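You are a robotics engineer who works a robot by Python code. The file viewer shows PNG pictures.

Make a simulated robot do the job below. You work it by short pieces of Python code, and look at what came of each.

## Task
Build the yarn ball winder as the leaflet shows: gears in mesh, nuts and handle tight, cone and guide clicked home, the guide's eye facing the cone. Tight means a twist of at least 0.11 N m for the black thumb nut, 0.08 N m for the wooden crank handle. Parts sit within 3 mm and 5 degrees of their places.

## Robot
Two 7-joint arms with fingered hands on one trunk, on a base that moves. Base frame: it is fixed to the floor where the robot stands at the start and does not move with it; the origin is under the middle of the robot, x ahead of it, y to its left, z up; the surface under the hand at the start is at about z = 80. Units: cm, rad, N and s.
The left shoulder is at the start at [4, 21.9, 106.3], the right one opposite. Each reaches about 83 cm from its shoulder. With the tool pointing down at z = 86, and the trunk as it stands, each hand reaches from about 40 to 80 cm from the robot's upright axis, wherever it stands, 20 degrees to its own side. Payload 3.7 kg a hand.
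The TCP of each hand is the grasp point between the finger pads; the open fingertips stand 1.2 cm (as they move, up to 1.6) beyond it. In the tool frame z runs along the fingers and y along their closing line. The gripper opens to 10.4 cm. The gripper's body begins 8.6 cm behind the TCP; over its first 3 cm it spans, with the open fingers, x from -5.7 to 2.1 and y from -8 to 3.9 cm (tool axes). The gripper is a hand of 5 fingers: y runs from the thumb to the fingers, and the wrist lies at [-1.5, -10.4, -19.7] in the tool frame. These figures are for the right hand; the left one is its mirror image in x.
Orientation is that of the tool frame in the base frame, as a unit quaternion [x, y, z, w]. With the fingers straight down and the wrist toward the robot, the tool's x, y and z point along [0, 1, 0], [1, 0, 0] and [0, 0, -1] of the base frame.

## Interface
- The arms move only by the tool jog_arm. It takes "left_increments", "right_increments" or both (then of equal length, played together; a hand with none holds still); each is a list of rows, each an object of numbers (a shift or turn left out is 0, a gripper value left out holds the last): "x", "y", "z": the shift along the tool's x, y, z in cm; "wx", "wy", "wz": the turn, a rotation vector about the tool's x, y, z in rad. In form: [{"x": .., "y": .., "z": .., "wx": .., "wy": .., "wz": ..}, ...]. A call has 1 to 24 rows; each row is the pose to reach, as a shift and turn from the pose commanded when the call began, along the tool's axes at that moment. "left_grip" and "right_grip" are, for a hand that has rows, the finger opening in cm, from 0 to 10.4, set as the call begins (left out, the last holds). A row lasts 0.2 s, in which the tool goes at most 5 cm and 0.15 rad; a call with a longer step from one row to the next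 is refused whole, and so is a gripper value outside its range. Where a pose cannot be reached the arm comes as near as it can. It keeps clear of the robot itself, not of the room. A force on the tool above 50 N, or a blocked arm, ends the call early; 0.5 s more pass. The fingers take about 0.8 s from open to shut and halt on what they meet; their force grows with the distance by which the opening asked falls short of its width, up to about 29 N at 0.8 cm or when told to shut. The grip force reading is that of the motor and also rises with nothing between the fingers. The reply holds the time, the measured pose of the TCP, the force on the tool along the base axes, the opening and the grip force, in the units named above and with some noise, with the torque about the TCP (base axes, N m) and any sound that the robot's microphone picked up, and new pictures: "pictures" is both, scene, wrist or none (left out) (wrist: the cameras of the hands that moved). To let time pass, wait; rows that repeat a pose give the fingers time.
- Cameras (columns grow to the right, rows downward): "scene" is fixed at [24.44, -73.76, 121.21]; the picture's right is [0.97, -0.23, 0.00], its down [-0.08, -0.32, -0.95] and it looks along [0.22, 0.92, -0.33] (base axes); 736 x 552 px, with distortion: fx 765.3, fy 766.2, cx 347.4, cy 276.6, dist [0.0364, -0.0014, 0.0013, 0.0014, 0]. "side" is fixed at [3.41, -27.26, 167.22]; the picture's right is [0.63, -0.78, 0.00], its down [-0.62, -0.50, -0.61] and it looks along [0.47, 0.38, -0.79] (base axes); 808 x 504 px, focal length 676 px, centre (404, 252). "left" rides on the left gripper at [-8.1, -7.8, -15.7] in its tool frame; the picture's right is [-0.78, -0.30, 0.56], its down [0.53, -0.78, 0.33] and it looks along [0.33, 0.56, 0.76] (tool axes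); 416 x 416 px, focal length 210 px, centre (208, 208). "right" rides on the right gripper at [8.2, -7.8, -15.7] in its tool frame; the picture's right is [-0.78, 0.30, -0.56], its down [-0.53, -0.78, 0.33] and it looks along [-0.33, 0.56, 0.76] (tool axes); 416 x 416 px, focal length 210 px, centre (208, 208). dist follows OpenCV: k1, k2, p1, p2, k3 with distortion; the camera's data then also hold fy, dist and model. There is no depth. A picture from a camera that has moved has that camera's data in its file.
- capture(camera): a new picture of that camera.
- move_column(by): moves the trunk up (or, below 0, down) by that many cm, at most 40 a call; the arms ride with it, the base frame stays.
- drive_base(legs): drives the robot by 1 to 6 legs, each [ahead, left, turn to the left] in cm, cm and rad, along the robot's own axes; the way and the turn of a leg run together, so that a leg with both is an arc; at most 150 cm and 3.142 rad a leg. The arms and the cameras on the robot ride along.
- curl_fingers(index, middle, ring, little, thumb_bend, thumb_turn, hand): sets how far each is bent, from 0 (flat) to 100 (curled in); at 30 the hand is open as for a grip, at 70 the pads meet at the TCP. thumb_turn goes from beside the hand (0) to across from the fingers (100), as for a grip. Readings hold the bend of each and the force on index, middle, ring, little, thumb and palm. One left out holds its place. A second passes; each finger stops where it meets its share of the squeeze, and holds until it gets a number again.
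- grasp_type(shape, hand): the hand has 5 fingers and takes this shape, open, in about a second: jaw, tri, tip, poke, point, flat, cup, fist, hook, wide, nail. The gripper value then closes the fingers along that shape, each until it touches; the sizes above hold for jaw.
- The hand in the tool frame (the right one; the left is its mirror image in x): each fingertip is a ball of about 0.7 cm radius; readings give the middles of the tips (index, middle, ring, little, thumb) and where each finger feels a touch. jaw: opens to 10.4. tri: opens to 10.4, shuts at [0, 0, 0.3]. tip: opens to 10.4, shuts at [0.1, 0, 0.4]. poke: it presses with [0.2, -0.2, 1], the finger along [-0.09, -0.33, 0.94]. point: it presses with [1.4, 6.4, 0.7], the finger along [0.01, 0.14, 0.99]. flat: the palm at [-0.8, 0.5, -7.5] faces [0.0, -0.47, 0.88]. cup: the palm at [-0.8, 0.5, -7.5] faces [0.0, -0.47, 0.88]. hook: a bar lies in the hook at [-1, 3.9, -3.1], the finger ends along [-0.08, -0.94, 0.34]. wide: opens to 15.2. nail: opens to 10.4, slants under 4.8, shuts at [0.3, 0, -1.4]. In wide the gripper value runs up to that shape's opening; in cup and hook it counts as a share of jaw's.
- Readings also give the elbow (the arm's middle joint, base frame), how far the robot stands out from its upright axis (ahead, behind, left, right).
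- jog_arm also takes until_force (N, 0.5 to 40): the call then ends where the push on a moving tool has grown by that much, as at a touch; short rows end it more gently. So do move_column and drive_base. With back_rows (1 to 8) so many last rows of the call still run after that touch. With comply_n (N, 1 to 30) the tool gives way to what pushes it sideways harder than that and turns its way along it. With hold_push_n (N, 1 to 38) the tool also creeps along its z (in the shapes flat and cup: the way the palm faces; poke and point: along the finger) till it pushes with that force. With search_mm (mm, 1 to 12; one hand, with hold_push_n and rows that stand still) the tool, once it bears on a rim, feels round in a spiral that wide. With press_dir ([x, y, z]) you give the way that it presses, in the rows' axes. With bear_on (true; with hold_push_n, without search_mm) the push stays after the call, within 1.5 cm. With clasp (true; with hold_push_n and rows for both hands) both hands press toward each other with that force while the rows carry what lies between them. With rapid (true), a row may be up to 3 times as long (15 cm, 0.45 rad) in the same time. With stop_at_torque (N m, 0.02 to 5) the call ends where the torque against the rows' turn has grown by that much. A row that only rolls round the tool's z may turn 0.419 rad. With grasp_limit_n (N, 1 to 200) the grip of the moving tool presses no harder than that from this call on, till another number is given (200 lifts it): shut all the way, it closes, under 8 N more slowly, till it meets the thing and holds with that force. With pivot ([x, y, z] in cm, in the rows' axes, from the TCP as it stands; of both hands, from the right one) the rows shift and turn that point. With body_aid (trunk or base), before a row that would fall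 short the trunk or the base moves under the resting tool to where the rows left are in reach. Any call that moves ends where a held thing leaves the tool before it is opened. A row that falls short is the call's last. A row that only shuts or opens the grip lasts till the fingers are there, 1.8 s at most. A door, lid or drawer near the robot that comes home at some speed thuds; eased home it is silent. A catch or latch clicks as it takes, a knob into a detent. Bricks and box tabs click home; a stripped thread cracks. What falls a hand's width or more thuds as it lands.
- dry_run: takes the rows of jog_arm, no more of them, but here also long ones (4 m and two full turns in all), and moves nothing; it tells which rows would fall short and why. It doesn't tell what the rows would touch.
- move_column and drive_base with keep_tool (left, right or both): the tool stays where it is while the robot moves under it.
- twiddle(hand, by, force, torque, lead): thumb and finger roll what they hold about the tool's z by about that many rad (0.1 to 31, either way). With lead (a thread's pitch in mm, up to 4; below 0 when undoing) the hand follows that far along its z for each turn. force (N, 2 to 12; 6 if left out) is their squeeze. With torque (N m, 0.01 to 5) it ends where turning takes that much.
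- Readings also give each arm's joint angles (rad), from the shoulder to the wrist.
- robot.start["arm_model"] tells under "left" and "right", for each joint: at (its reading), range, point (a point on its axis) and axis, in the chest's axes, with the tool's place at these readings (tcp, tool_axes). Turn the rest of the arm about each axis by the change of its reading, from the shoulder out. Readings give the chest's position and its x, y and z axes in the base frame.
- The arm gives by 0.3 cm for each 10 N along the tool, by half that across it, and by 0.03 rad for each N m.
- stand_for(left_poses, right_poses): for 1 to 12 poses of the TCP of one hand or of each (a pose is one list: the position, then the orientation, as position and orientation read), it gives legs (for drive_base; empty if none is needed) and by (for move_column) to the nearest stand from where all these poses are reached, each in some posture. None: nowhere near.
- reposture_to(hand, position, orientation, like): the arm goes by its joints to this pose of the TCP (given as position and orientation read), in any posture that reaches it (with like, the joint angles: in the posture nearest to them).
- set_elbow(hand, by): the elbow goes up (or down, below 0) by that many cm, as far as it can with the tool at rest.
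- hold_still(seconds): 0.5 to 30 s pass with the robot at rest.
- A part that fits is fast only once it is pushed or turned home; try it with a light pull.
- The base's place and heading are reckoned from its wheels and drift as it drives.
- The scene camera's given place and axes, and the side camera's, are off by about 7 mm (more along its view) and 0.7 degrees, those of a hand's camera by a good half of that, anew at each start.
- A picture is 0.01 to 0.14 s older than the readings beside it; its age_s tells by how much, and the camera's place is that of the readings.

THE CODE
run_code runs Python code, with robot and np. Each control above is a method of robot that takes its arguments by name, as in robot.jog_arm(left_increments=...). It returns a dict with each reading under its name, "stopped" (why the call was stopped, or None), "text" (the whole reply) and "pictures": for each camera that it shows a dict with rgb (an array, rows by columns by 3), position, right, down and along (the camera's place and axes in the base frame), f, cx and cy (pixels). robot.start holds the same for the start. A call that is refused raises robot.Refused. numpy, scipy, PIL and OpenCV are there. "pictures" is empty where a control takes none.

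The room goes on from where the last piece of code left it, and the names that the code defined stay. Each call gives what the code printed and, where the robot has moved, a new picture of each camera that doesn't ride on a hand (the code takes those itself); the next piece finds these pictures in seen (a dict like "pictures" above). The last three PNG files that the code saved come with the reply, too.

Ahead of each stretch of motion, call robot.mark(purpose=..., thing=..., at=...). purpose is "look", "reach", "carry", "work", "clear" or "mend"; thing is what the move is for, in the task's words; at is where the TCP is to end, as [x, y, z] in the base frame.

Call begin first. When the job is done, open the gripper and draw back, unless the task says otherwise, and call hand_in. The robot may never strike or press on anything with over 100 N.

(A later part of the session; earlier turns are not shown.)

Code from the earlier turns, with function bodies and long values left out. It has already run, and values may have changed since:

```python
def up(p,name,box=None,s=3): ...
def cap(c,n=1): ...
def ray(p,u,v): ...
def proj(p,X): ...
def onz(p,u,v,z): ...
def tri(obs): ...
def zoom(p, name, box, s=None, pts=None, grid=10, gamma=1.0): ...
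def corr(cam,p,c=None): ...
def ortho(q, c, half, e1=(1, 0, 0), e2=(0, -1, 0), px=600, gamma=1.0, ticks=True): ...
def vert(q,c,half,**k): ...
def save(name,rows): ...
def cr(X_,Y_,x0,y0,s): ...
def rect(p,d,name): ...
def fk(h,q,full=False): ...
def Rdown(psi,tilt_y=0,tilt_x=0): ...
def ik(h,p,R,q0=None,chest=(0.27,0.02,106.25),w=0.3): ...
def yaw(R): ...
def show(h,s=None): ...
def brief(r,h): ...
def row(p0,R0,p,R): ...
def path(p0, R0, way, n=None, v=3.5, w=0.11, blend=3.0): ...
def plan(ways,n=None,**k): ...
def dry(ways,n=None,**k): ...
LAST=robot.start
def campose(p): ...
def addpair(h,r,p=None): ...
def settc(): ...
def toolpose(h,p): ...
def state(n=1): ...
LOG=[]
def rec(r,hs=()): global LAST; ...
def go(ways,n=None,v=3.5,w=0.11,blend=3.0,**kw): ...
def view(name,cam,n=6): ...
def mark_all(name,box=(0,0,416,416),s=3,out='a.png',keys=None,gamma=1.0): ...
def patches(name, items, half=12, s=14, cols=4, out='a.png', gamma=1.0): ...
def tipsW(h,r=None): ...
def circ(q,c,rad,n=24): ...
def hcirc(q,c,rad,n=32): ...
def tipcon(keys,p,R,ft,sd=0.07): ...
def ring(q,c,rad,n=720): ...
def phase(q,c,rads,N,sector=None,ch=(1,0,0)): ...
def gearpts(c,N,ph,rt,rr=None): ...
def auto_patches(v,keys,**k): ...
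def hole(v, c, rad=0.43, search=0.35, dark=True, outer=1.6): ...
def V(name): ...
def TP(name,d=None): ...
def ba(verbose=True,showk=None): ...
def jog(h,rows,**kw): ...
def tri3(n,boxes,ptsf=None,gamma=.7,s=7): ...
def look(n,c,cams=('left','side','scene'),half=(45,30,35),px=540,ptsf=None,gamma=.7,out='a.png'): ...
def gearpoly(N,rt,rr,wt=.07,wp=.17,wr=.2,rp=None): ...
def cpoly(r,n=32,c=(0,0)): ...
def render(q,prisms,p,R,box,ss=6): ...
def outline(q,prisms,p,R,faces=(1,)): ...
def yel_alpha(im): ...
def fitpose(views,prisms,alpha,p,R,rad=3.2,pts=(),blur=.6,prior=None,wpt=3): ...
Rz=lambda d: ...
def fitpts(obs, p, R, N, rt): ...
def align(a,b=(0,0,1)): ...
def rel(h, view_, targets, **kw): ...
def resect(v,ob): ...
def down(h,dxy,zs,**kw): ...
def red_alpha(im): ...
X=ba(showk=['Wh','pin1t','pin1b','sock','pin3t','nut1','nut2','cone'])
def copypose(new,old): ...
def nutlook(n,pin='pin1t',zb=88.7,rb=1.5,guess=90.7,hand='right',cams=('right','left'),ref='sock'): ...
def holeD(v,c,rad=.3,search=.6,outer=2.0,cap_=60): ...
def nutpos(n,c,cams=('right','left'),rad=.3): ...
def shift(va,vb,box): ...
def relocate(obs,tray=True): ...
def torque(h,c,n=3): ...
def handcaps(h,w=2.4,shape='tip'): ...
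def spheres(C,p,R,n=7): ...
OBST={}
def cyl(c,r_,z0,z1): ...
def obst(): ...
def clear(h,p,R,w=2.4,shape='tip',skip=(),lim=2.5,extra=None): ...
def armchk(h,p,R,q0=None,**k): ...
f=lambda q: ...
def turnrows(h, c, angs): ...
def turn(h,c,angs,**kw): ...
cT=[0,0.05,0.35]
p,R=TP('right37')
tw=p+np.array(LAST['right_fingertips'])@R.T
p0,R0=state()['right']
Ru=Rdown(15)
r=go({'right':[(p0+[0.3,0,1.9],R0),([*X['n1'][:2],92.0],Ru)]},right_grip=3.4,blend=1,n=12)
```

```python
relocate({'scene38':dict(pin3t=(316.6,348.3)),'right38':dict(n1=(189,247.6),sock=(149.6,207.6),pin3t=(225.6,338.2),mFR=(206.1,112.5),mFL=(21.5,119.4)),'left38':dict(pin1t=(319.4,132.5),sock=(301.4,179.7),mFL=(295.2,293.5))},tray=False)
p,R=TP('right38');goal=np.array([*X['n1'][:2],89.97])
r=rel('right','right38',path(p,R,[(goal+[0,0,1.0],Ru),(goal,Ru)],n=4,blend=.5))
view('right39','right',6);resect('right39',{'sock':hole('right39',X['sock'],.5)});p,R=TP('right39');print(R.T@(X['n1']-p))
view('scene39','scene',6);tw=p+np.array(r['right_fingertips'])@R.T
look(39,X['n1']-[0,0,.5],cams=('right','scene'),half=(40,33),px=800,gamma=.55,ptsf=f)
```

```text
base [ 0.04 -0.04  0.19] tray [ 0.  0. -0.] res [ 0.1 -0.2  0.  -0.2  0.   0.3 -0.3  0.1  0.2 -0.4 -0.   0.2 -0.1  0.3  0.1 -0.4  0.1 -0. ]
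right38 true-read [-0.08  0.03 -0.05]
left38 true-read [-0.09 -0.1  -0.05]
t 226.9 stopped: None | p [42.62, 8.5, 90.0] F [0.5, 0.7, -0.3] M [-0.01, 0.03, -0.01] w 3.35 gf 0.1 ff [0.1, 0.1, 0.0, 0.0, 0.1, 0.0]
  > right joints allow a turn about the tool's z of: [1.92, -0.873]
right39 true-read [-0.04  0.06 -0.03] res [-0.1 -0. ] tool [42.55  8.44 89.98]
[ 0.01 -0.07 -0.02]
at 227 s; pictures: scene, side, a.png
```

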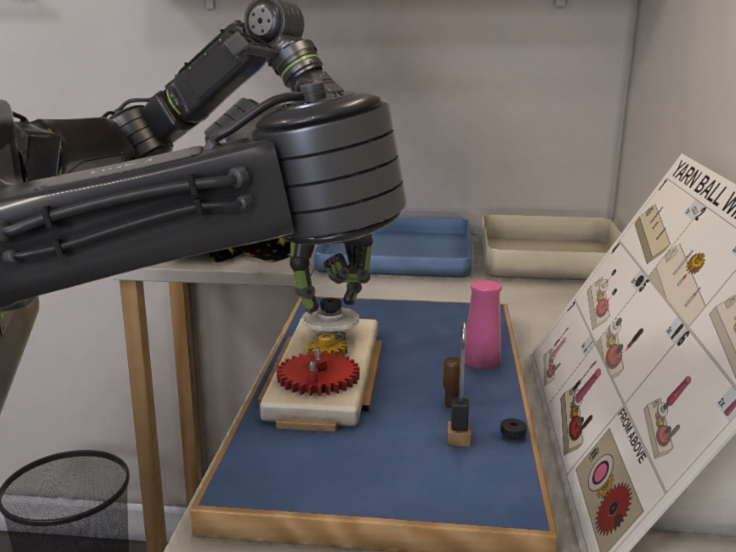

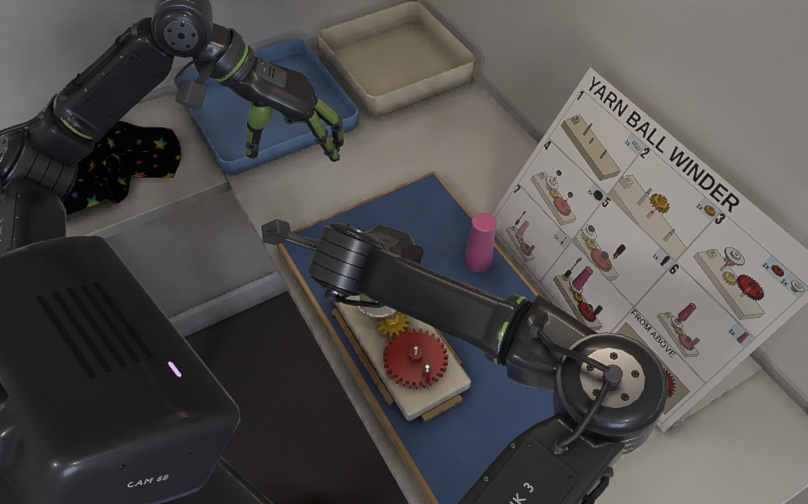

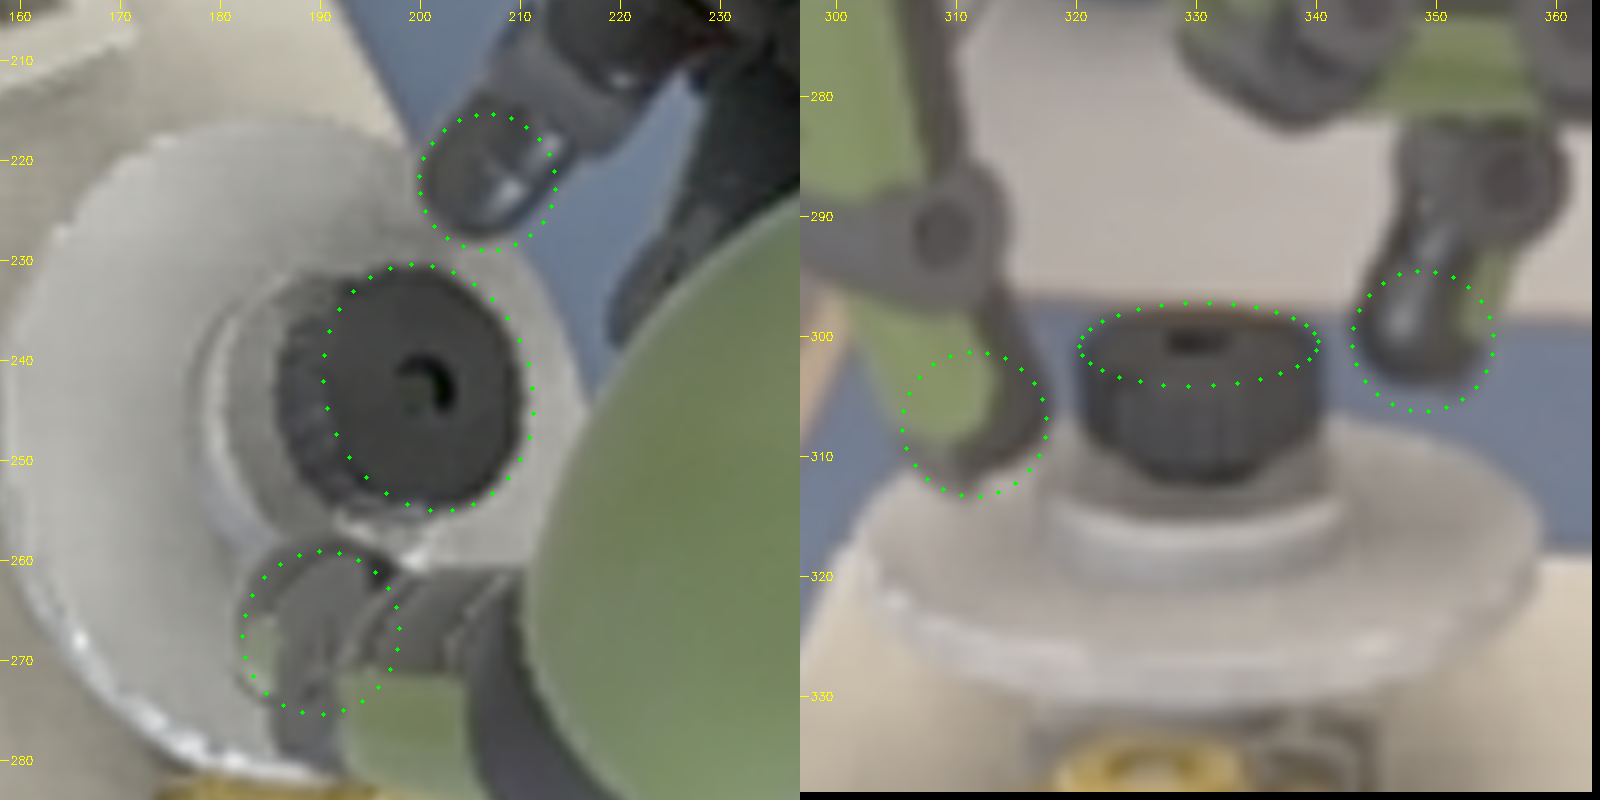

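```python
r=jog('right',[dict(z=0.2,x=-0.04)])
robot.mark(purpose='work',thing='black thumb nut',at=[42.5,8.4,89.9])
t0=LAST['time_s']
r=rec(robot.twiddle(hand='right',by=1.4,force=12,torque=0.135,lead=0.1),['right']);print(r['time_s']-t0,r['right_fingertips'],yaw(state()['right'][1]))
for c in('right','scene'):view(c+'40',c,6)
p,R=TP('right40');tw=p+np.array(r['right_fingertips'])@R.T
look(40,X['n1']-[0,0,.5],cams=('right','scene'),half=(40,33),px=800,gamma=.55,ptsf=f)
```

```text
t 227.6 stopped: None | p [42.73, 8.59, 89.81] F [-0.2, -0.2, 0.2] M [0.0, -0.01, 0.03] w 3.35 gf 0.0 ff [0.0, 0.0, 0.1, 0.0, 0.1, 0.1]
  > right joints allow a turn about the tool's z of: [1.92, -0.873]
t 232.8 stopped: the twist at the wrist rose to the torque asked for | p [42.69, 8.54, 89.83] F [0.6, -0.6, 0.4] M [-0.03, -0.01, -0.01] w 3.15 gf 0.1 ff [0.0, 0.1, 0.1, 0.0, 0.1, 0.1]
  > fingers rolled: 0.384
  > strokes: 1
  > stopped: the twist at the wrist rose to the torque asked for
5.200000000000017 [[-0.04, 2.16, 0.43], [-0.85, -0.31, -5.03], [-2.5, -0.73, -5.79], [-3.47, -0.71, -6.42], [0.13, -2.27, 0.36]] 15.3398184236057
at 233 s; pictures: scene, side, a.png
```

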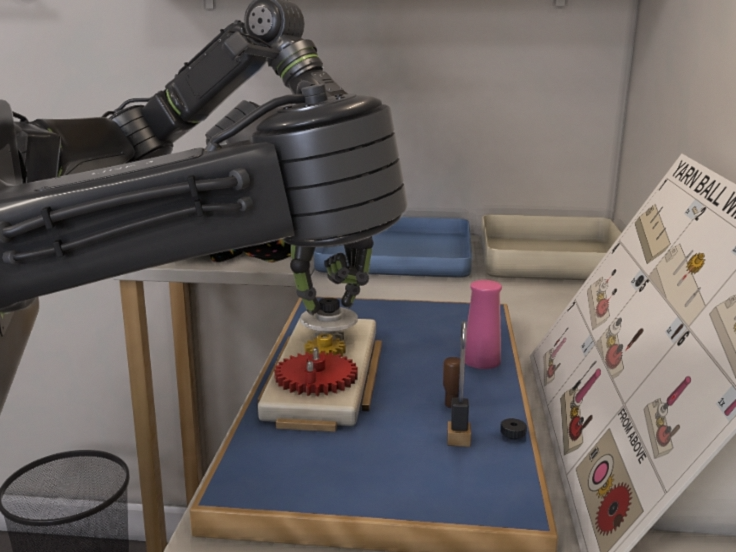

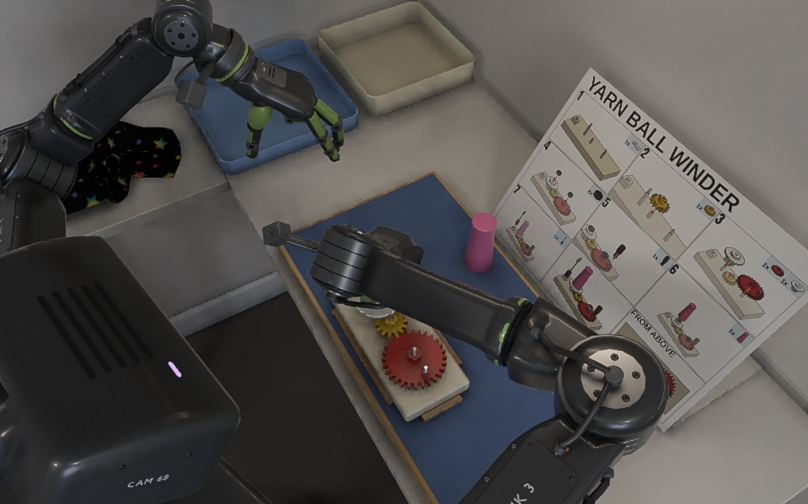

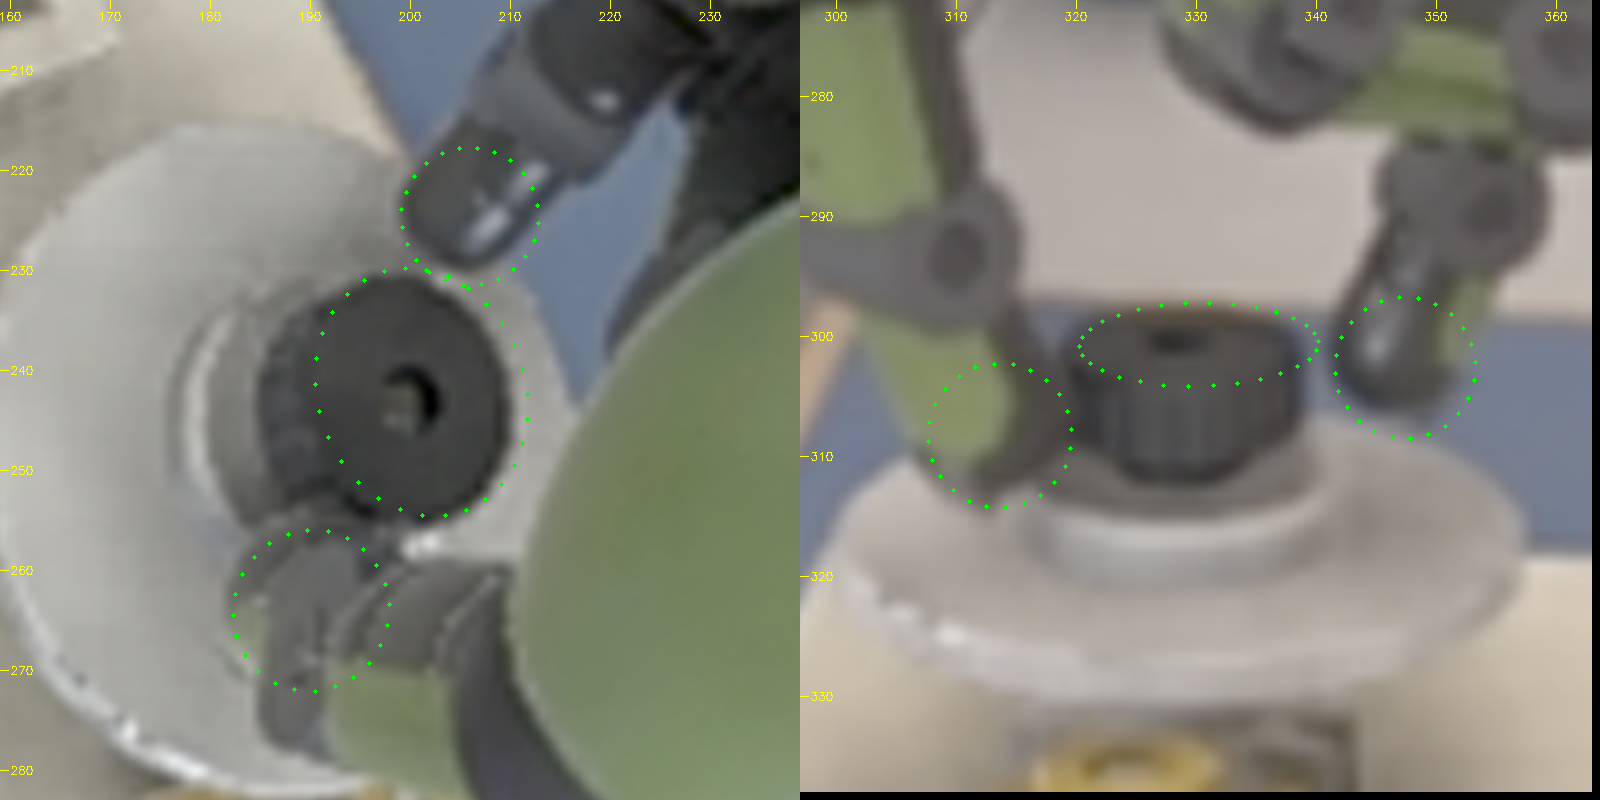

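```python
r=jog('right',[dict(y=-0.2,x=0.03,z=0.05)])
t0=LAST['time_s']
r=rec(robot.twiddle(hand='right',by=0.9,force=12,torque=0.155,lead=0.1),['right']);print(r['time_s']-t0,r['right_fingertips'],yaw(state()['right'][1]))
for c in('right','scene'):view(c+'41',c,6)
p,R=TP('right41');tw=p+np.array(r['right_fingertips'])@R.T
look(41,X['n1']-[0,0,.5],cams=('right','scene'),half=(40,33),px=800,gamma=.55,ptsf=f)
```

```text
t 233.4 stopped: None | p [42.38, 8.48, 89.62] F [0.4, -1.1, -0.7] M [-0.02, -0.01, 0.01] w 3.09 gf 0.0 ff [0.0, 0.1, 0.0, 0.1, 0.0, 0.0]
  > right joints allow a turn about the tool's z of: [1.92, -0.873]
t 254.3 stopped: the twist at the wrist rose to the torque asked for | p [42.39, 8.47, 89.63] F [-0.9, -0.5, 0.5] M [0.03, -0.02, 0.01] w 4.16 gf 0.1 ff [0.0, 0.0, 0.1, 0.1, 0.0, 0.0]
  > fingers rolled: 0.785
  > strokes: 3
  > stopped: the twist at the wrist rose to the torque asked for
20.900000000000006 [[0.01, 2.75, 0.44], [-0.86, -0.42, -4.62], [-2.49, -0.69, -5.58], [-3.66, -0.81, -6.17], [-0.04, -2.92, 0.29]] 14.809304128805486
at 254 s; pictures: scene, side, a.png
```

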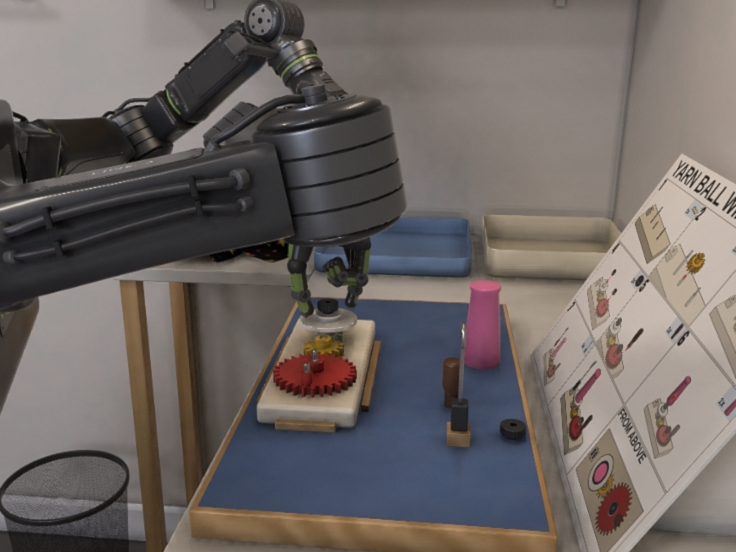

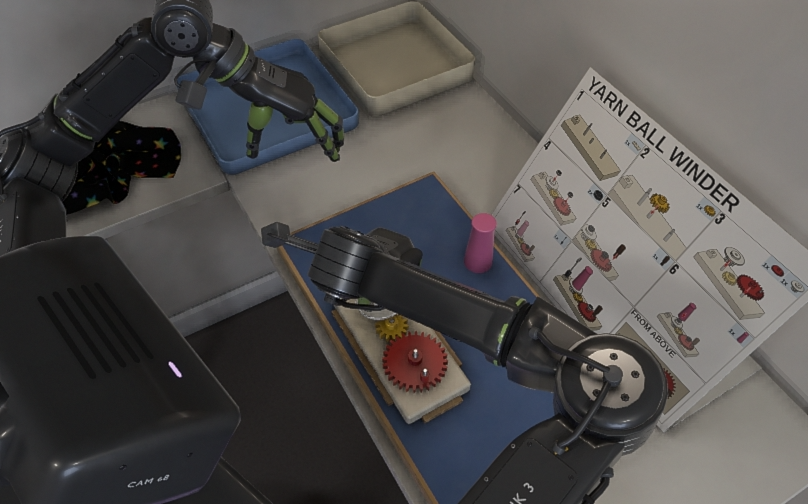

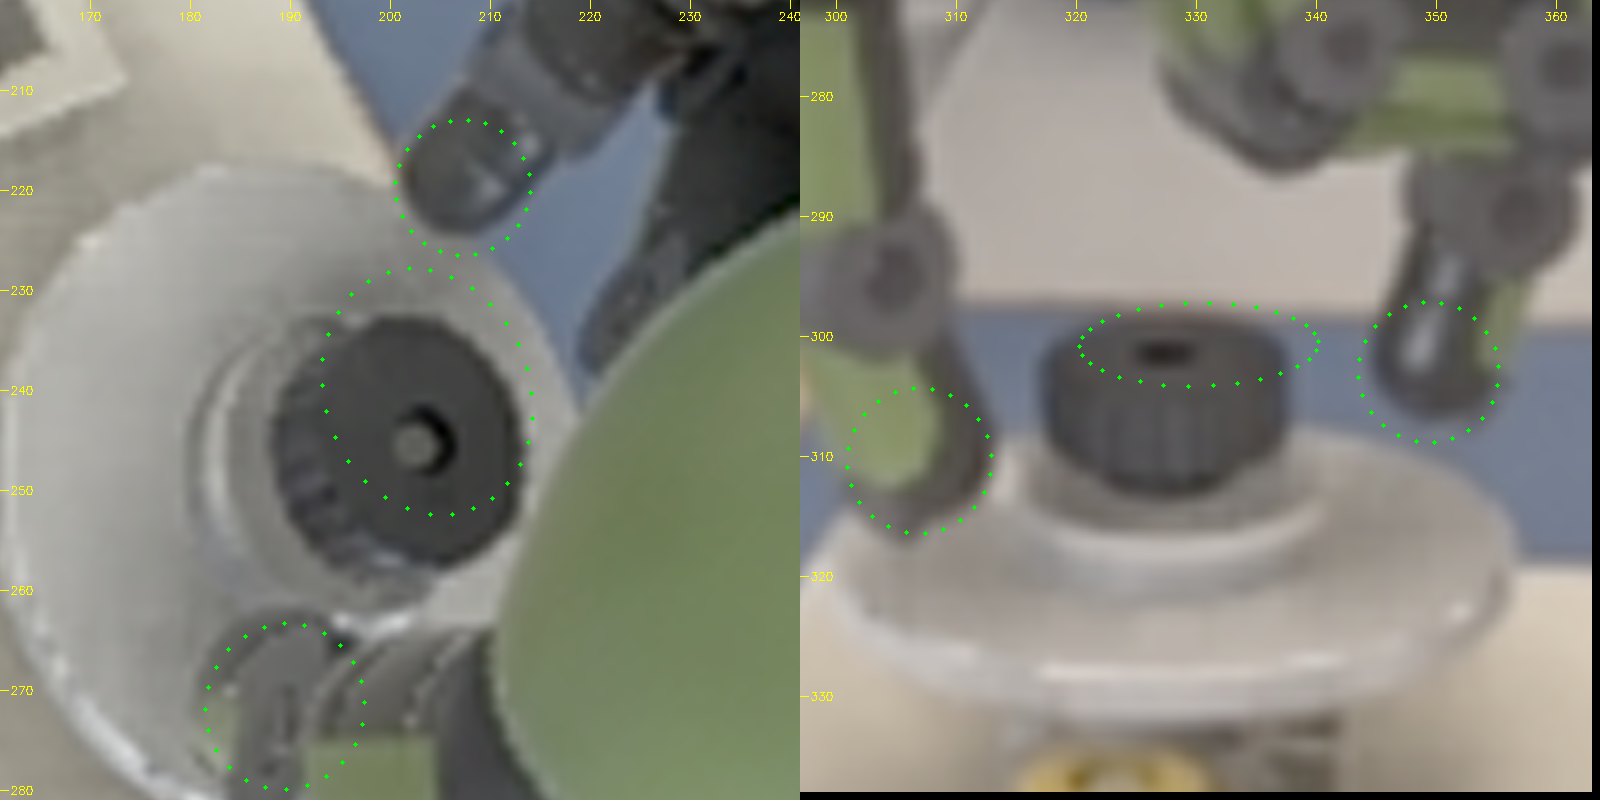

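```python
for c in('left','side'):view(c+'41',c,6)
patches('a',auto_patches('right41',['n1','sock','pin3t','mFR','mFL'])+auto_patches('left41',['pin1t','sock','mFL','mFR'])+auto_patches('scene41',['n1','pin3t','nut2','mNR','mNL','mFR'])+auto_patches('side41',['pin3t']),half=14,s=12,gamma=.7)
```

```text
at 254 s; pictures: a.png
```

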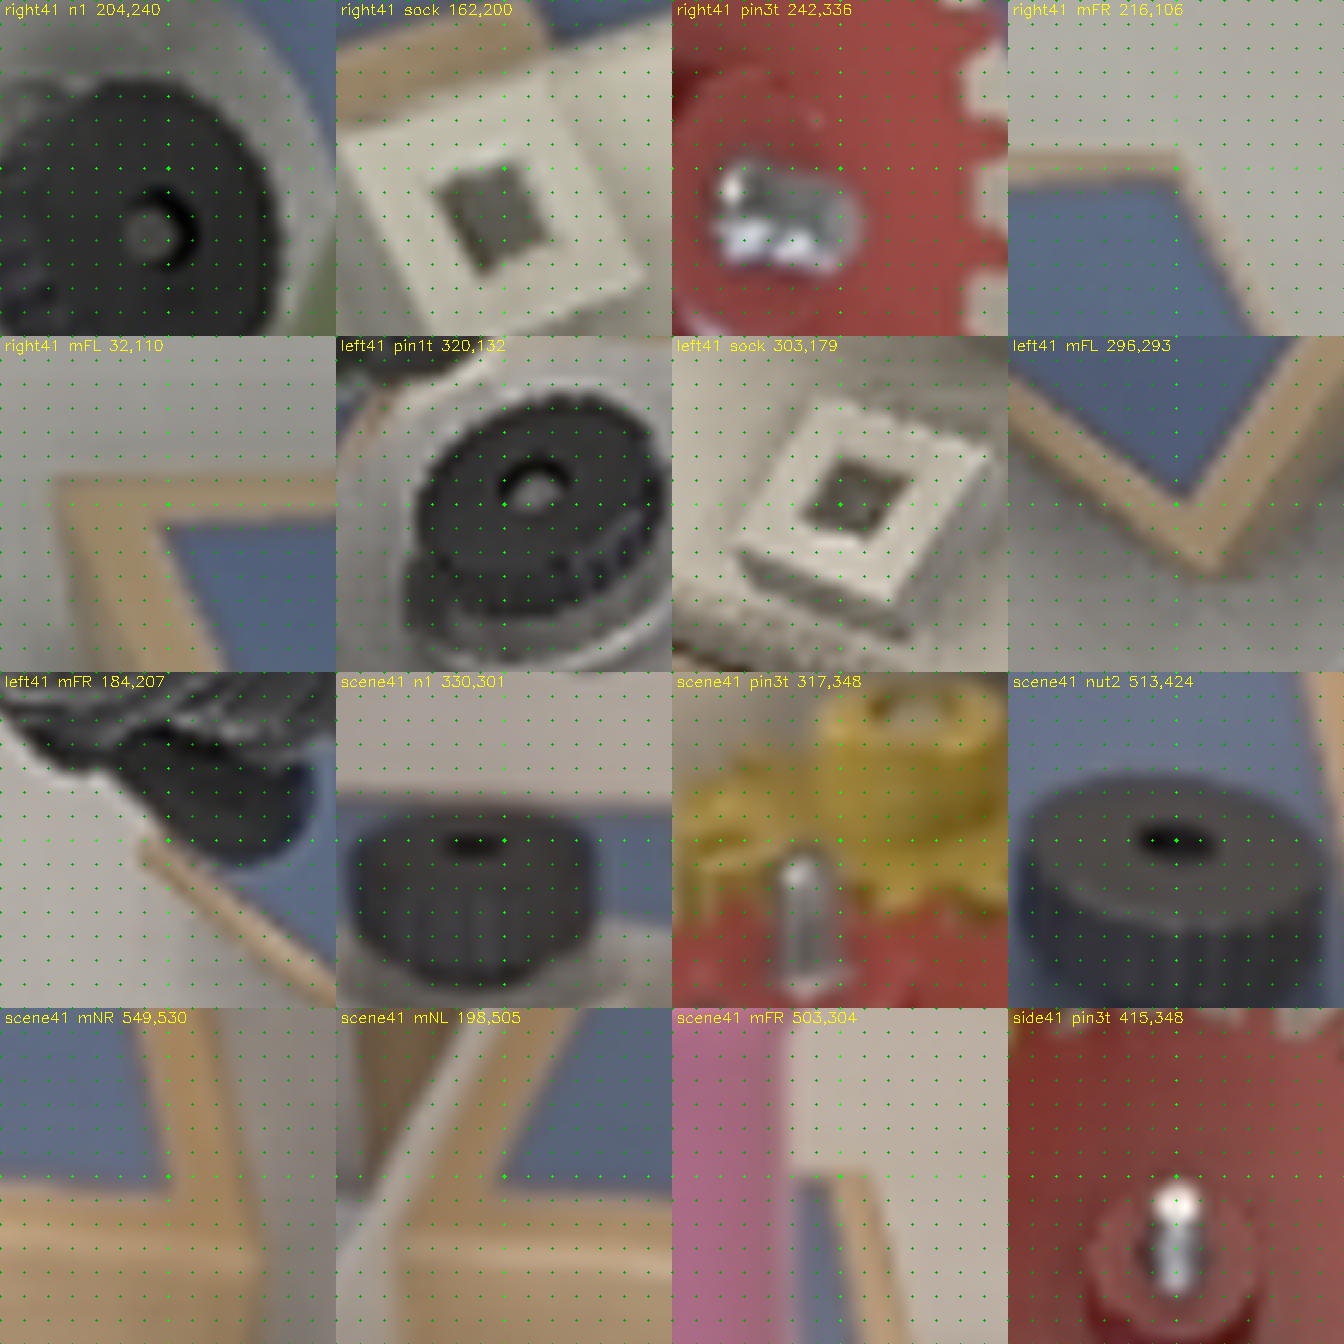

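```python
relocate({'right41':dict(n1=(203.6,245.1),sock=(161.1,204),pin3t=(242.2,341),mFR=(215.7,106.8),mFL=(31.3,111.5)),'left41':dict(pin1t=(322.7,131.2),sock=(304.5,178.6),mFL=(296.75,292.9)),
'scene41':dict(n1=(327.5,301.5),pin3t=(313.7,349.8),nut2=(512.9,424.1),mNR=(549.3,531.4),mNL=(197,506.3),mFR=(502.1,304.4)),'side41':dict(pin3t=(415.1,350))})
p,R=TP('right41');print(p,X['n1'],R.T@(X['n1']-p))
goal=np.array([*X['n1'][:2],89.88])
r=rel('right','right41',path(p,R,[(goal,Rdown(20))],n=2),right_grip=3.3)
view('right42','right',6);resect('right42',{'sock':hole('right42',X['sock'],.5)});p,R=TP('right42');print(R.T@(X['n1']-p))
view('scene42','scene',6);tw=p+np.array(r['right_fingertips'])@R.T
look(42,X['n1']-[0,0,.5],cams=('right','scene'),half=(40,33),px=800,gamma=.55,ptsf=f)
```

```text
base [-0.36 -0.22  0.22] tray [-0.13 -0.15  0.11] res [ 0.1 -0.4 -0.1 -0.  -0.   0.1  0.2  0.1 -0.1  0.2 -0.   0.1  0.1 -0.4  0.1  0.1 -0.   0.1  0.3 -0.5 -0.   0.4 -0.4 -0.7  0.4  0.4  0.2  0.4 -0.1  0.6]
right41 true-read [0.01 0.03 0.  ]
left41 true-read [-0.09 -0.08 -0.01]
[42.33  8.45 89.65] [42.1   8.21 90.  ] [-0.17 -0.29 -0.35]
t 255.2 stopped: None | p [42.14, 8.34, 89.78] F [0.1, 0.4, -0.3] M [0.0, 0.02, 0.01] w 2.92 gf 0.0 ff [1.5, 0.1, 0.0, 0.0, 2.1, 0.0]
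  > right_touch: [[0.09, 1.12, 0.32], -, -, -, [-0.04, -1.27, 0.24]]
  > right joints allow a turn about the tool's z of: [2.094, -0.873]
right42 true-read [-0.06 -0.04 -0.03] res [-0.   0.1] tool [42.05  8.29 89.88]
[-0.09  0.01 -0.12]
at 255 s; pictures: scene, side, a.png
```

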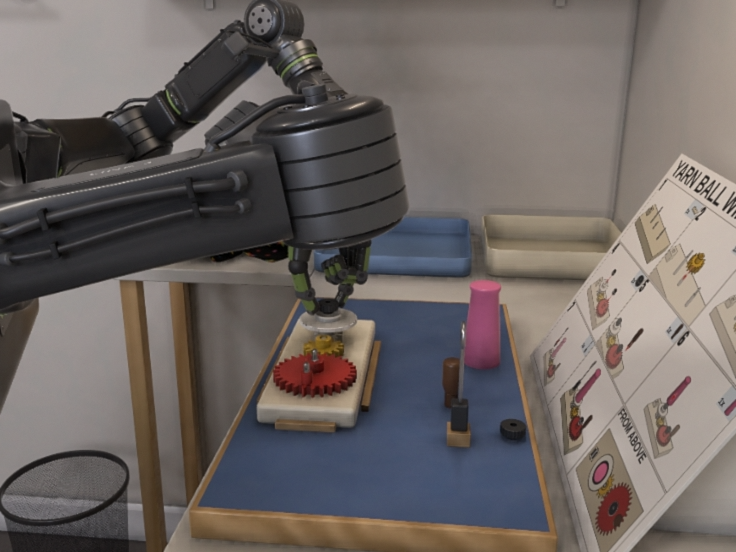

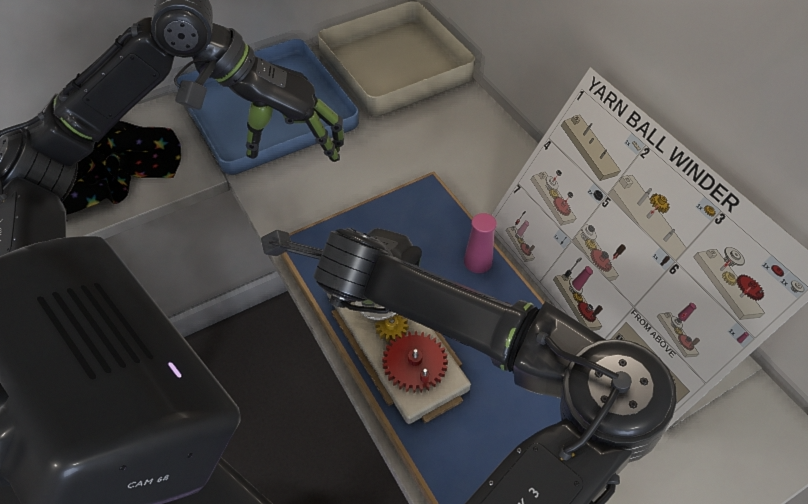

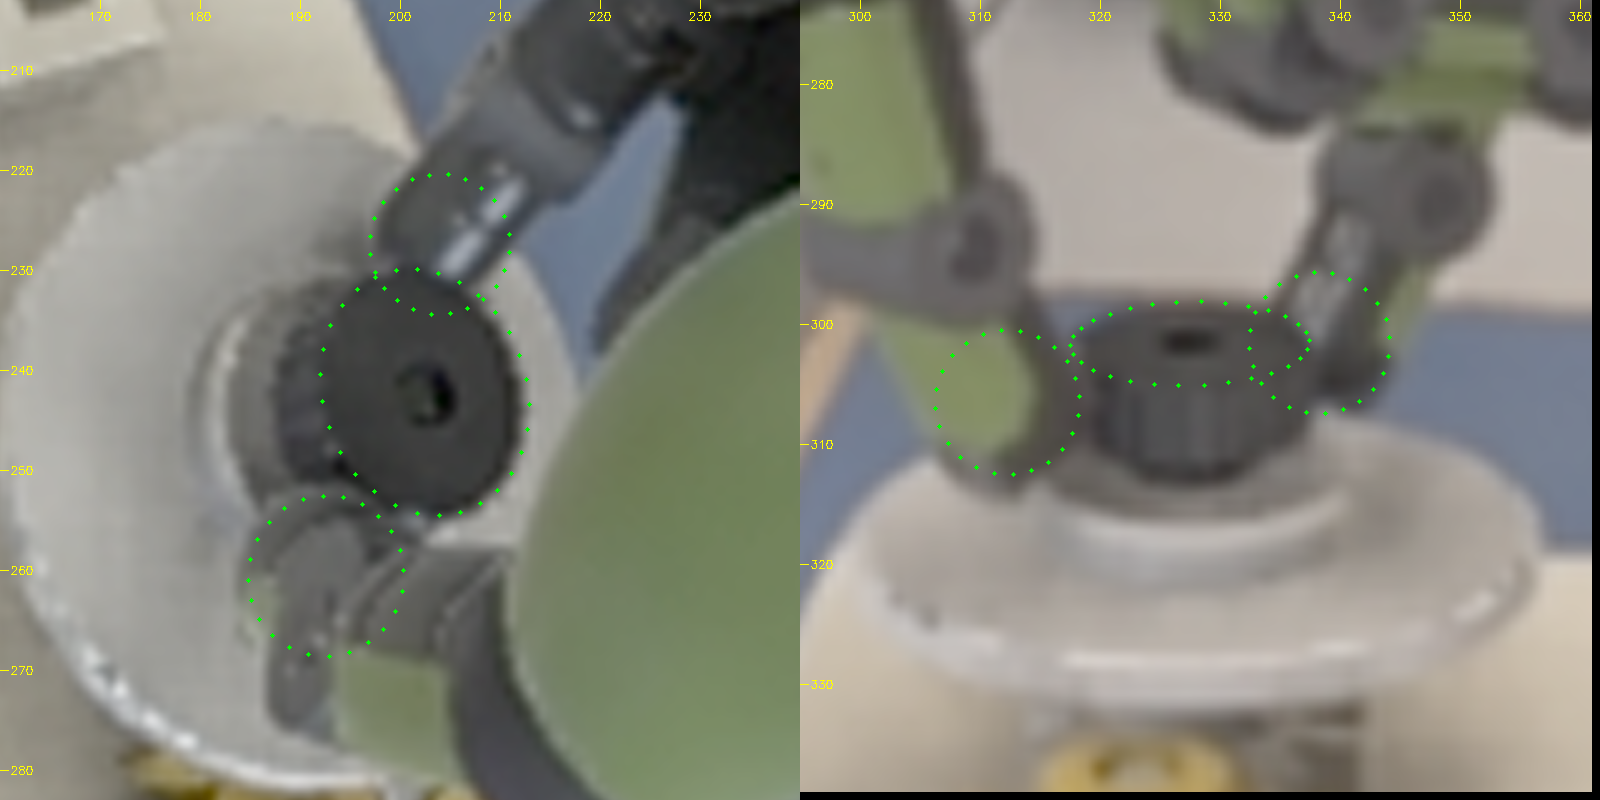

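```python
import inspect
for k,v in X.items(): print(k,np.round(v,2))
print(OBST)
show('right'); show('left')
```

```text
Li1 [53.81  6.49 89.03]
Lm1 [54.7   7.94 89.03]
cone [59.43  2.71 92.23]
leafTL [ 82.15   1.75 106.48]
mFL [43.08 29.71 82.71]
mFR [69.91 19.47 82.72]
mNL [ 25.   -17.7   82.72]
mNR [ 51.9  -27.91  82.72]
nut1 [59.35 -5.4  84.03]
nut2 [ 55.43 -13.98  84.03]
pin1b [42.1   8.2  85.08]
pin1t [42.1   8.21 89.69]
pin2t [40.82  4.79 86.84]
pin3b [38.52 -1.15 85.03]
pin3t [38.52 -1.13 88.34]
red [59.69 17.45 85.07]
sock [44.1  13.58 86.34]
stud [59.71 14.41 85.85]
white [ 39.11 -17.79  86.35]
yellow [51.96  8.1  84.81]
Ri [ 43.3  -14.97  89.63]
Rm [ 43.92 -16.64  89.62]
Wh [42.8   8.84 93.46]
n1 [42.1   8.21 90.  ]
handle [51.93 -6.58 87.72]
gblk [ 50.11 -13.36  86.93]
eye [ 50.06 -13.49  93.73]
{}
right p [42.11  8.33 89.91] yaw 20.1 z-axis [-0.   -0.01 -1.  ] F [ 0.1  0.4 -0.3] M [0.   0.02 0.01] w 2.92 ff [1.5 0.1 0.  0.  2.1 0. ] q [ 1.77  0.19 -1.64  1.92 -2.04  1.38 -1.68] chest [  0.22   0.08 105.94]
left p [ 47.11  27.25 100.95] yaw -49.7 z-axis [ 0.  0. -1.] F [ 0.   0.8 -0.1] M [ 0.02  0.02 -0.02] w 9.59 ff [0. 0. 0. 0. 0. 0.] q [ 1.35  1.04 -0.76  1.75  1.69 -1.56 -0.18] chest [  0.22   0.08 105.94]
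at 255 s; pictures: none, as the robot has not moved
```

```python
import dis
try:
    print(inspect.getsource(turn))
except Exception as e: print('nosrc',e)
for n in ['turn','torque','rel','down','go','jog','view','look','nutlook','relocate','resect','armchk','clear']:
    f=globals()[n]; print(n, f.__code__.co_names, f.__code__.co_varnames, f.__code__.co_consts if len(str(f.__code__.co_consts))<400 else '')
for c in ['left','right','side','scene']: view(c+'43',c)
look(43,X['n1'],cams=('left','right','side','scene'),half=(45,60,30,35),px=480)
print(LAST.keys() if hasattr(LAST,'keys') else type(LAST))
r=robot.capture(camera='left'); print(r.keys())
```

```text
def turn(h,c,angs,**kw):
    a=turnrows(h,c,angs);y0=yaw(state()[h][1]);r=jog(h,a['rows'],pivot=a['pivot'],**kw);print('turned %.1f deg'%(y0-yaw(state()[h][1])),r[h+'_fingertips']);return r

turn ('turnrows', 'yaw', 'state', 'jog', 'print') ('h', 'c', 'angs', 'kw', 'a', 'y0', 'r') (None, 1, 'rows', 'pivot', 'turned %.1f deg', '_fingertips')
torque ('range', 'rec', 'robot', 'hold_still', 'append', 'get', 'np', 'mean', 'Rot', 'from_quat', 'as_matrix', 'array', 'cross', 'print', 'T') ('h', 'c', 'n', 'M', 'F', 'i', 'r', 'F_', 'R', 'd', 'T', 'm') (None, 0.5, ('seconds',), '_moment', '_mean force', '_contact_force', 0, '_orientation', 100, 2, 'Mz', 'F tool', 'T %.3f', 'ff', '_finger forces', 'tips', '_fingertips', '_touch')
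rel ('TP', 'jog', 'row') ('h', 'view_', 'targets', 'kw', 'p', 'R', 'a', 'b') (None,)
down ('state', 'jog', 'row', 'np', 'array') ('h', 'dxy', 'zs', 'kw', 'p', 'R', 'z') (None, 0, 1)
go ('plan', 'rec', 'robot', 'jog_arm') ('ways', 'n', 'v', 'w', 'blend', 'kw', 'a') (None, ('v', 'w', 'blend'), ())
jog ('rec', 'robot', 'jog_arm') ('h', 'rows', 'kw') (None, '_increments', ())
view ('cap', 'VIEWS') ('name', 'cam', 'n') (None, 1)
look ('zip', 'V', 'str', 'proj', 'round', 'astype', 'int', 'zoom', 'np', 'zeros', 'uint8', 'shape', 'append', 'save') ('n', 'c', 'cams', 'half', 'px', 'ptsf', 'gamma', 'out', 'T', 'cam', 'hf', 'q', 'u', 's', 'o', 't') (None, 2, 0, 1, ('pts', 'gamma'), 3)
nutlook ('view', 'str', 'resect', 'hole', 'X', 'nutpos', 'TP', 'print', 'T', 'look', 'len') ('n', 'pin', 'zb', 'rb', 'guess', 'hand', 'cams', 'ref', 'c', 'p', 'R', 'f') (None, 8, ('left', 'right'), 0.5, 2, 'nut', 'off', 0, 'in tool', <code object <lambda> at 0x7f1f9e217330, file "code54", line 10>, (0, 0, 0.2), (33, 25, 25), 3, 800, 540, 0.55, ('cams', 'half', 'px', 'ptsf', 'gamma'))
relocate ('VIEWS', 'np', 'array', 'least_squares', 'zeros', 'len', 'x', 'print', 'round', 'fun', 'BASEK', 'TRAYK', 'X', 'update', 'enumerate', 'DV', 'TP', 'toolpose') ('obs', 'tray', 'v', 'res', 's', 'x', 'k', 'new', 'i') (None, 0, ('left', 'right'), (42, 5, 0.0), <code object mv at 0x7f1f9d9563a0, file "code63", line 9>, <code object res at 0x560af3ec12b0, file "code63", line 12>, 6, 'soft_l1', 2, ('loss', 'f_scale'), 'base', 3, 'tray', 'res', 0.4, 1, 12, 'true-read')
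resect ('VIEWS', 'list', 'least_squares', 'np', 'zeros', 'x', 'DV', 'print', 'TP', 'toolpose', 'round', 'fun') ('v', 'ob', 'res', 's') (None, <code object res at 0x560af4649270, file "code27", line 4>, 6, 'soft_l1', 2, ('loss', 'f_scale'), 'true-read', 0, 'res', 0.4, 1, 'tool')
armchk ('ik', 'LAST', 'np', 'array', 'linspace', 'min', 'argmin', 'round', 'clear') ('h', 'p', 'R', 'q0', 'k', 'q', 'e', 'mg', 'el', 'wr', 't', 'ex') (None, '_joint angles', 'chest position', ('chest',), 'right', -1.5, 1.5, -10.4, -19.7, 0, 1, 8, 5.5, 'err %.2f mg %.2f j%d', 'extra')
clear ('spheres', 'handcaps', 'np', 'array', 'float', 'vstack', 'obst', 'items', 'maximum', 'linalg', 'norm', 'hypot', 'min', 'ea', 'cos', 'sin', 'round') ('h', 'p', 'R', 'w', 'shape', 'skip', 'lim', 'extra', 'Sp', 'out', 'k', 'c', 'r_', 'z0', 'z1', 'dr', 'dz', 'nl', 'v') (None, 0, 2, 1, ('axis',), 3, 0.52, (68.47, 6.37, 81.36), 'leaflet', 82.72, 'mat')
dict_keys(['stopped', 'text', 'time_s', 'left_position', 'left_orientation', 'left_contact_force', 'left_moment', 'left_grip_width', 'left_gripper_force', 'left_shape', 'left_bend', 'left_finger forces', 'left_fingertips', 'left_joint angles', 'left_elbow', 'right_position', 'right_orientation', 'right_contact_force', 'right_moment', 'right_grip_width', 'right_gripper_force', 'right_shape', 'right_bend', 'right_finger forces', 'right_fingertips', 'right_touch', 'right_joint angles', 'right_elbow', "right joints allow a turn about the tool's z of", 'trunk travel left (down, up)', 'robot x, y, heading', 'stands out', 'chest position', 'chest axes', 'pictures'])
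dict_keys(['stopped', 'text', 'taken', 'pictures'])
at 255 s; pictures: a.png
```

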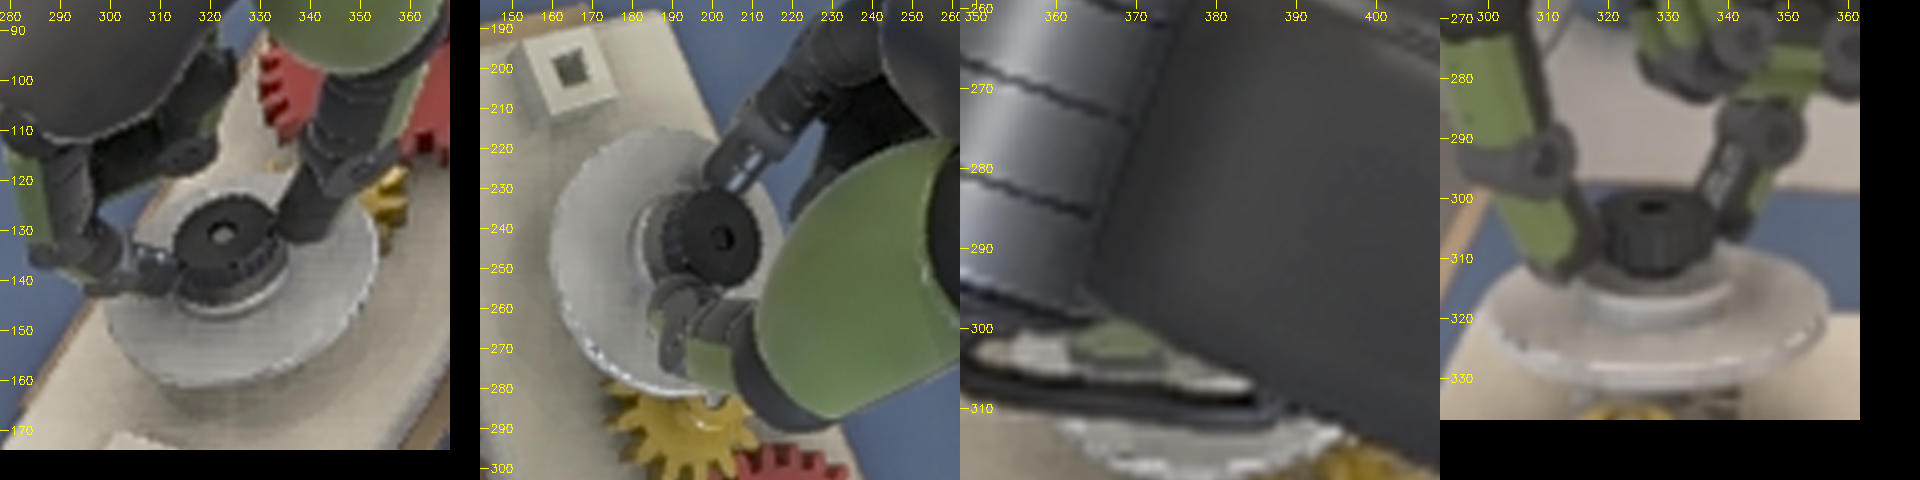

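```python
robot.mark(purpose='work',thing='black thumb nut on the white gear',at=[42.1,8.3,89.85])
r=jog('right',[{'x':0}]*3,right_grip=0,grasp_limit_n=20)
print(r['stopped'],r['right_fingertips'],r['right_touch'],r['right_finger forces'],r['right_contact_force'],r['right_moment'],r['right_grip_width'],r['right_position'])
for c in ['left','right','scene']: view(c+'44',c)
look(44,X['n1'],cams=('left','right','scene'),half=(35,40,30),px=600,gamma=.6)
```

```text
t 256.7 stopped: None | p [42.11, 8.36, 89.78] F [-2.4, -0.5, 1.1] M [-0.03, -0.01, -0.05] w 2.13 gf 20.5 ff [15.6, 0.0, 0.1, 0.0, 17.3, 0.0]
  > right_touch: [[0.35, 1.05, 0.33], -, -, -, [-0.03, -1.27, 0.22]]
  > right joints allow a turn about the tool's z of: [2.094, -0.873]
None [[0.38, 1.51, 0.29], [-0.79, -0.4, -5.57], [-2.47, -0.58, -6.3], [-3.57, -0.87, -6.8], [0.26, -1.74, 0.17]] [[0.35, 1.05, 0.33], None, None, None, [-0.03, -1.27, 0.22]] [15.6, 0.0, 0.1, 0.0, 17.3, 0.0] [-2.4, -0.5, 1.1] [-0.03, -0.01, -0.05] 2.13 [42.11, 8.36, 89.78]
at 257 s; pictures: scene, side, a.png
```

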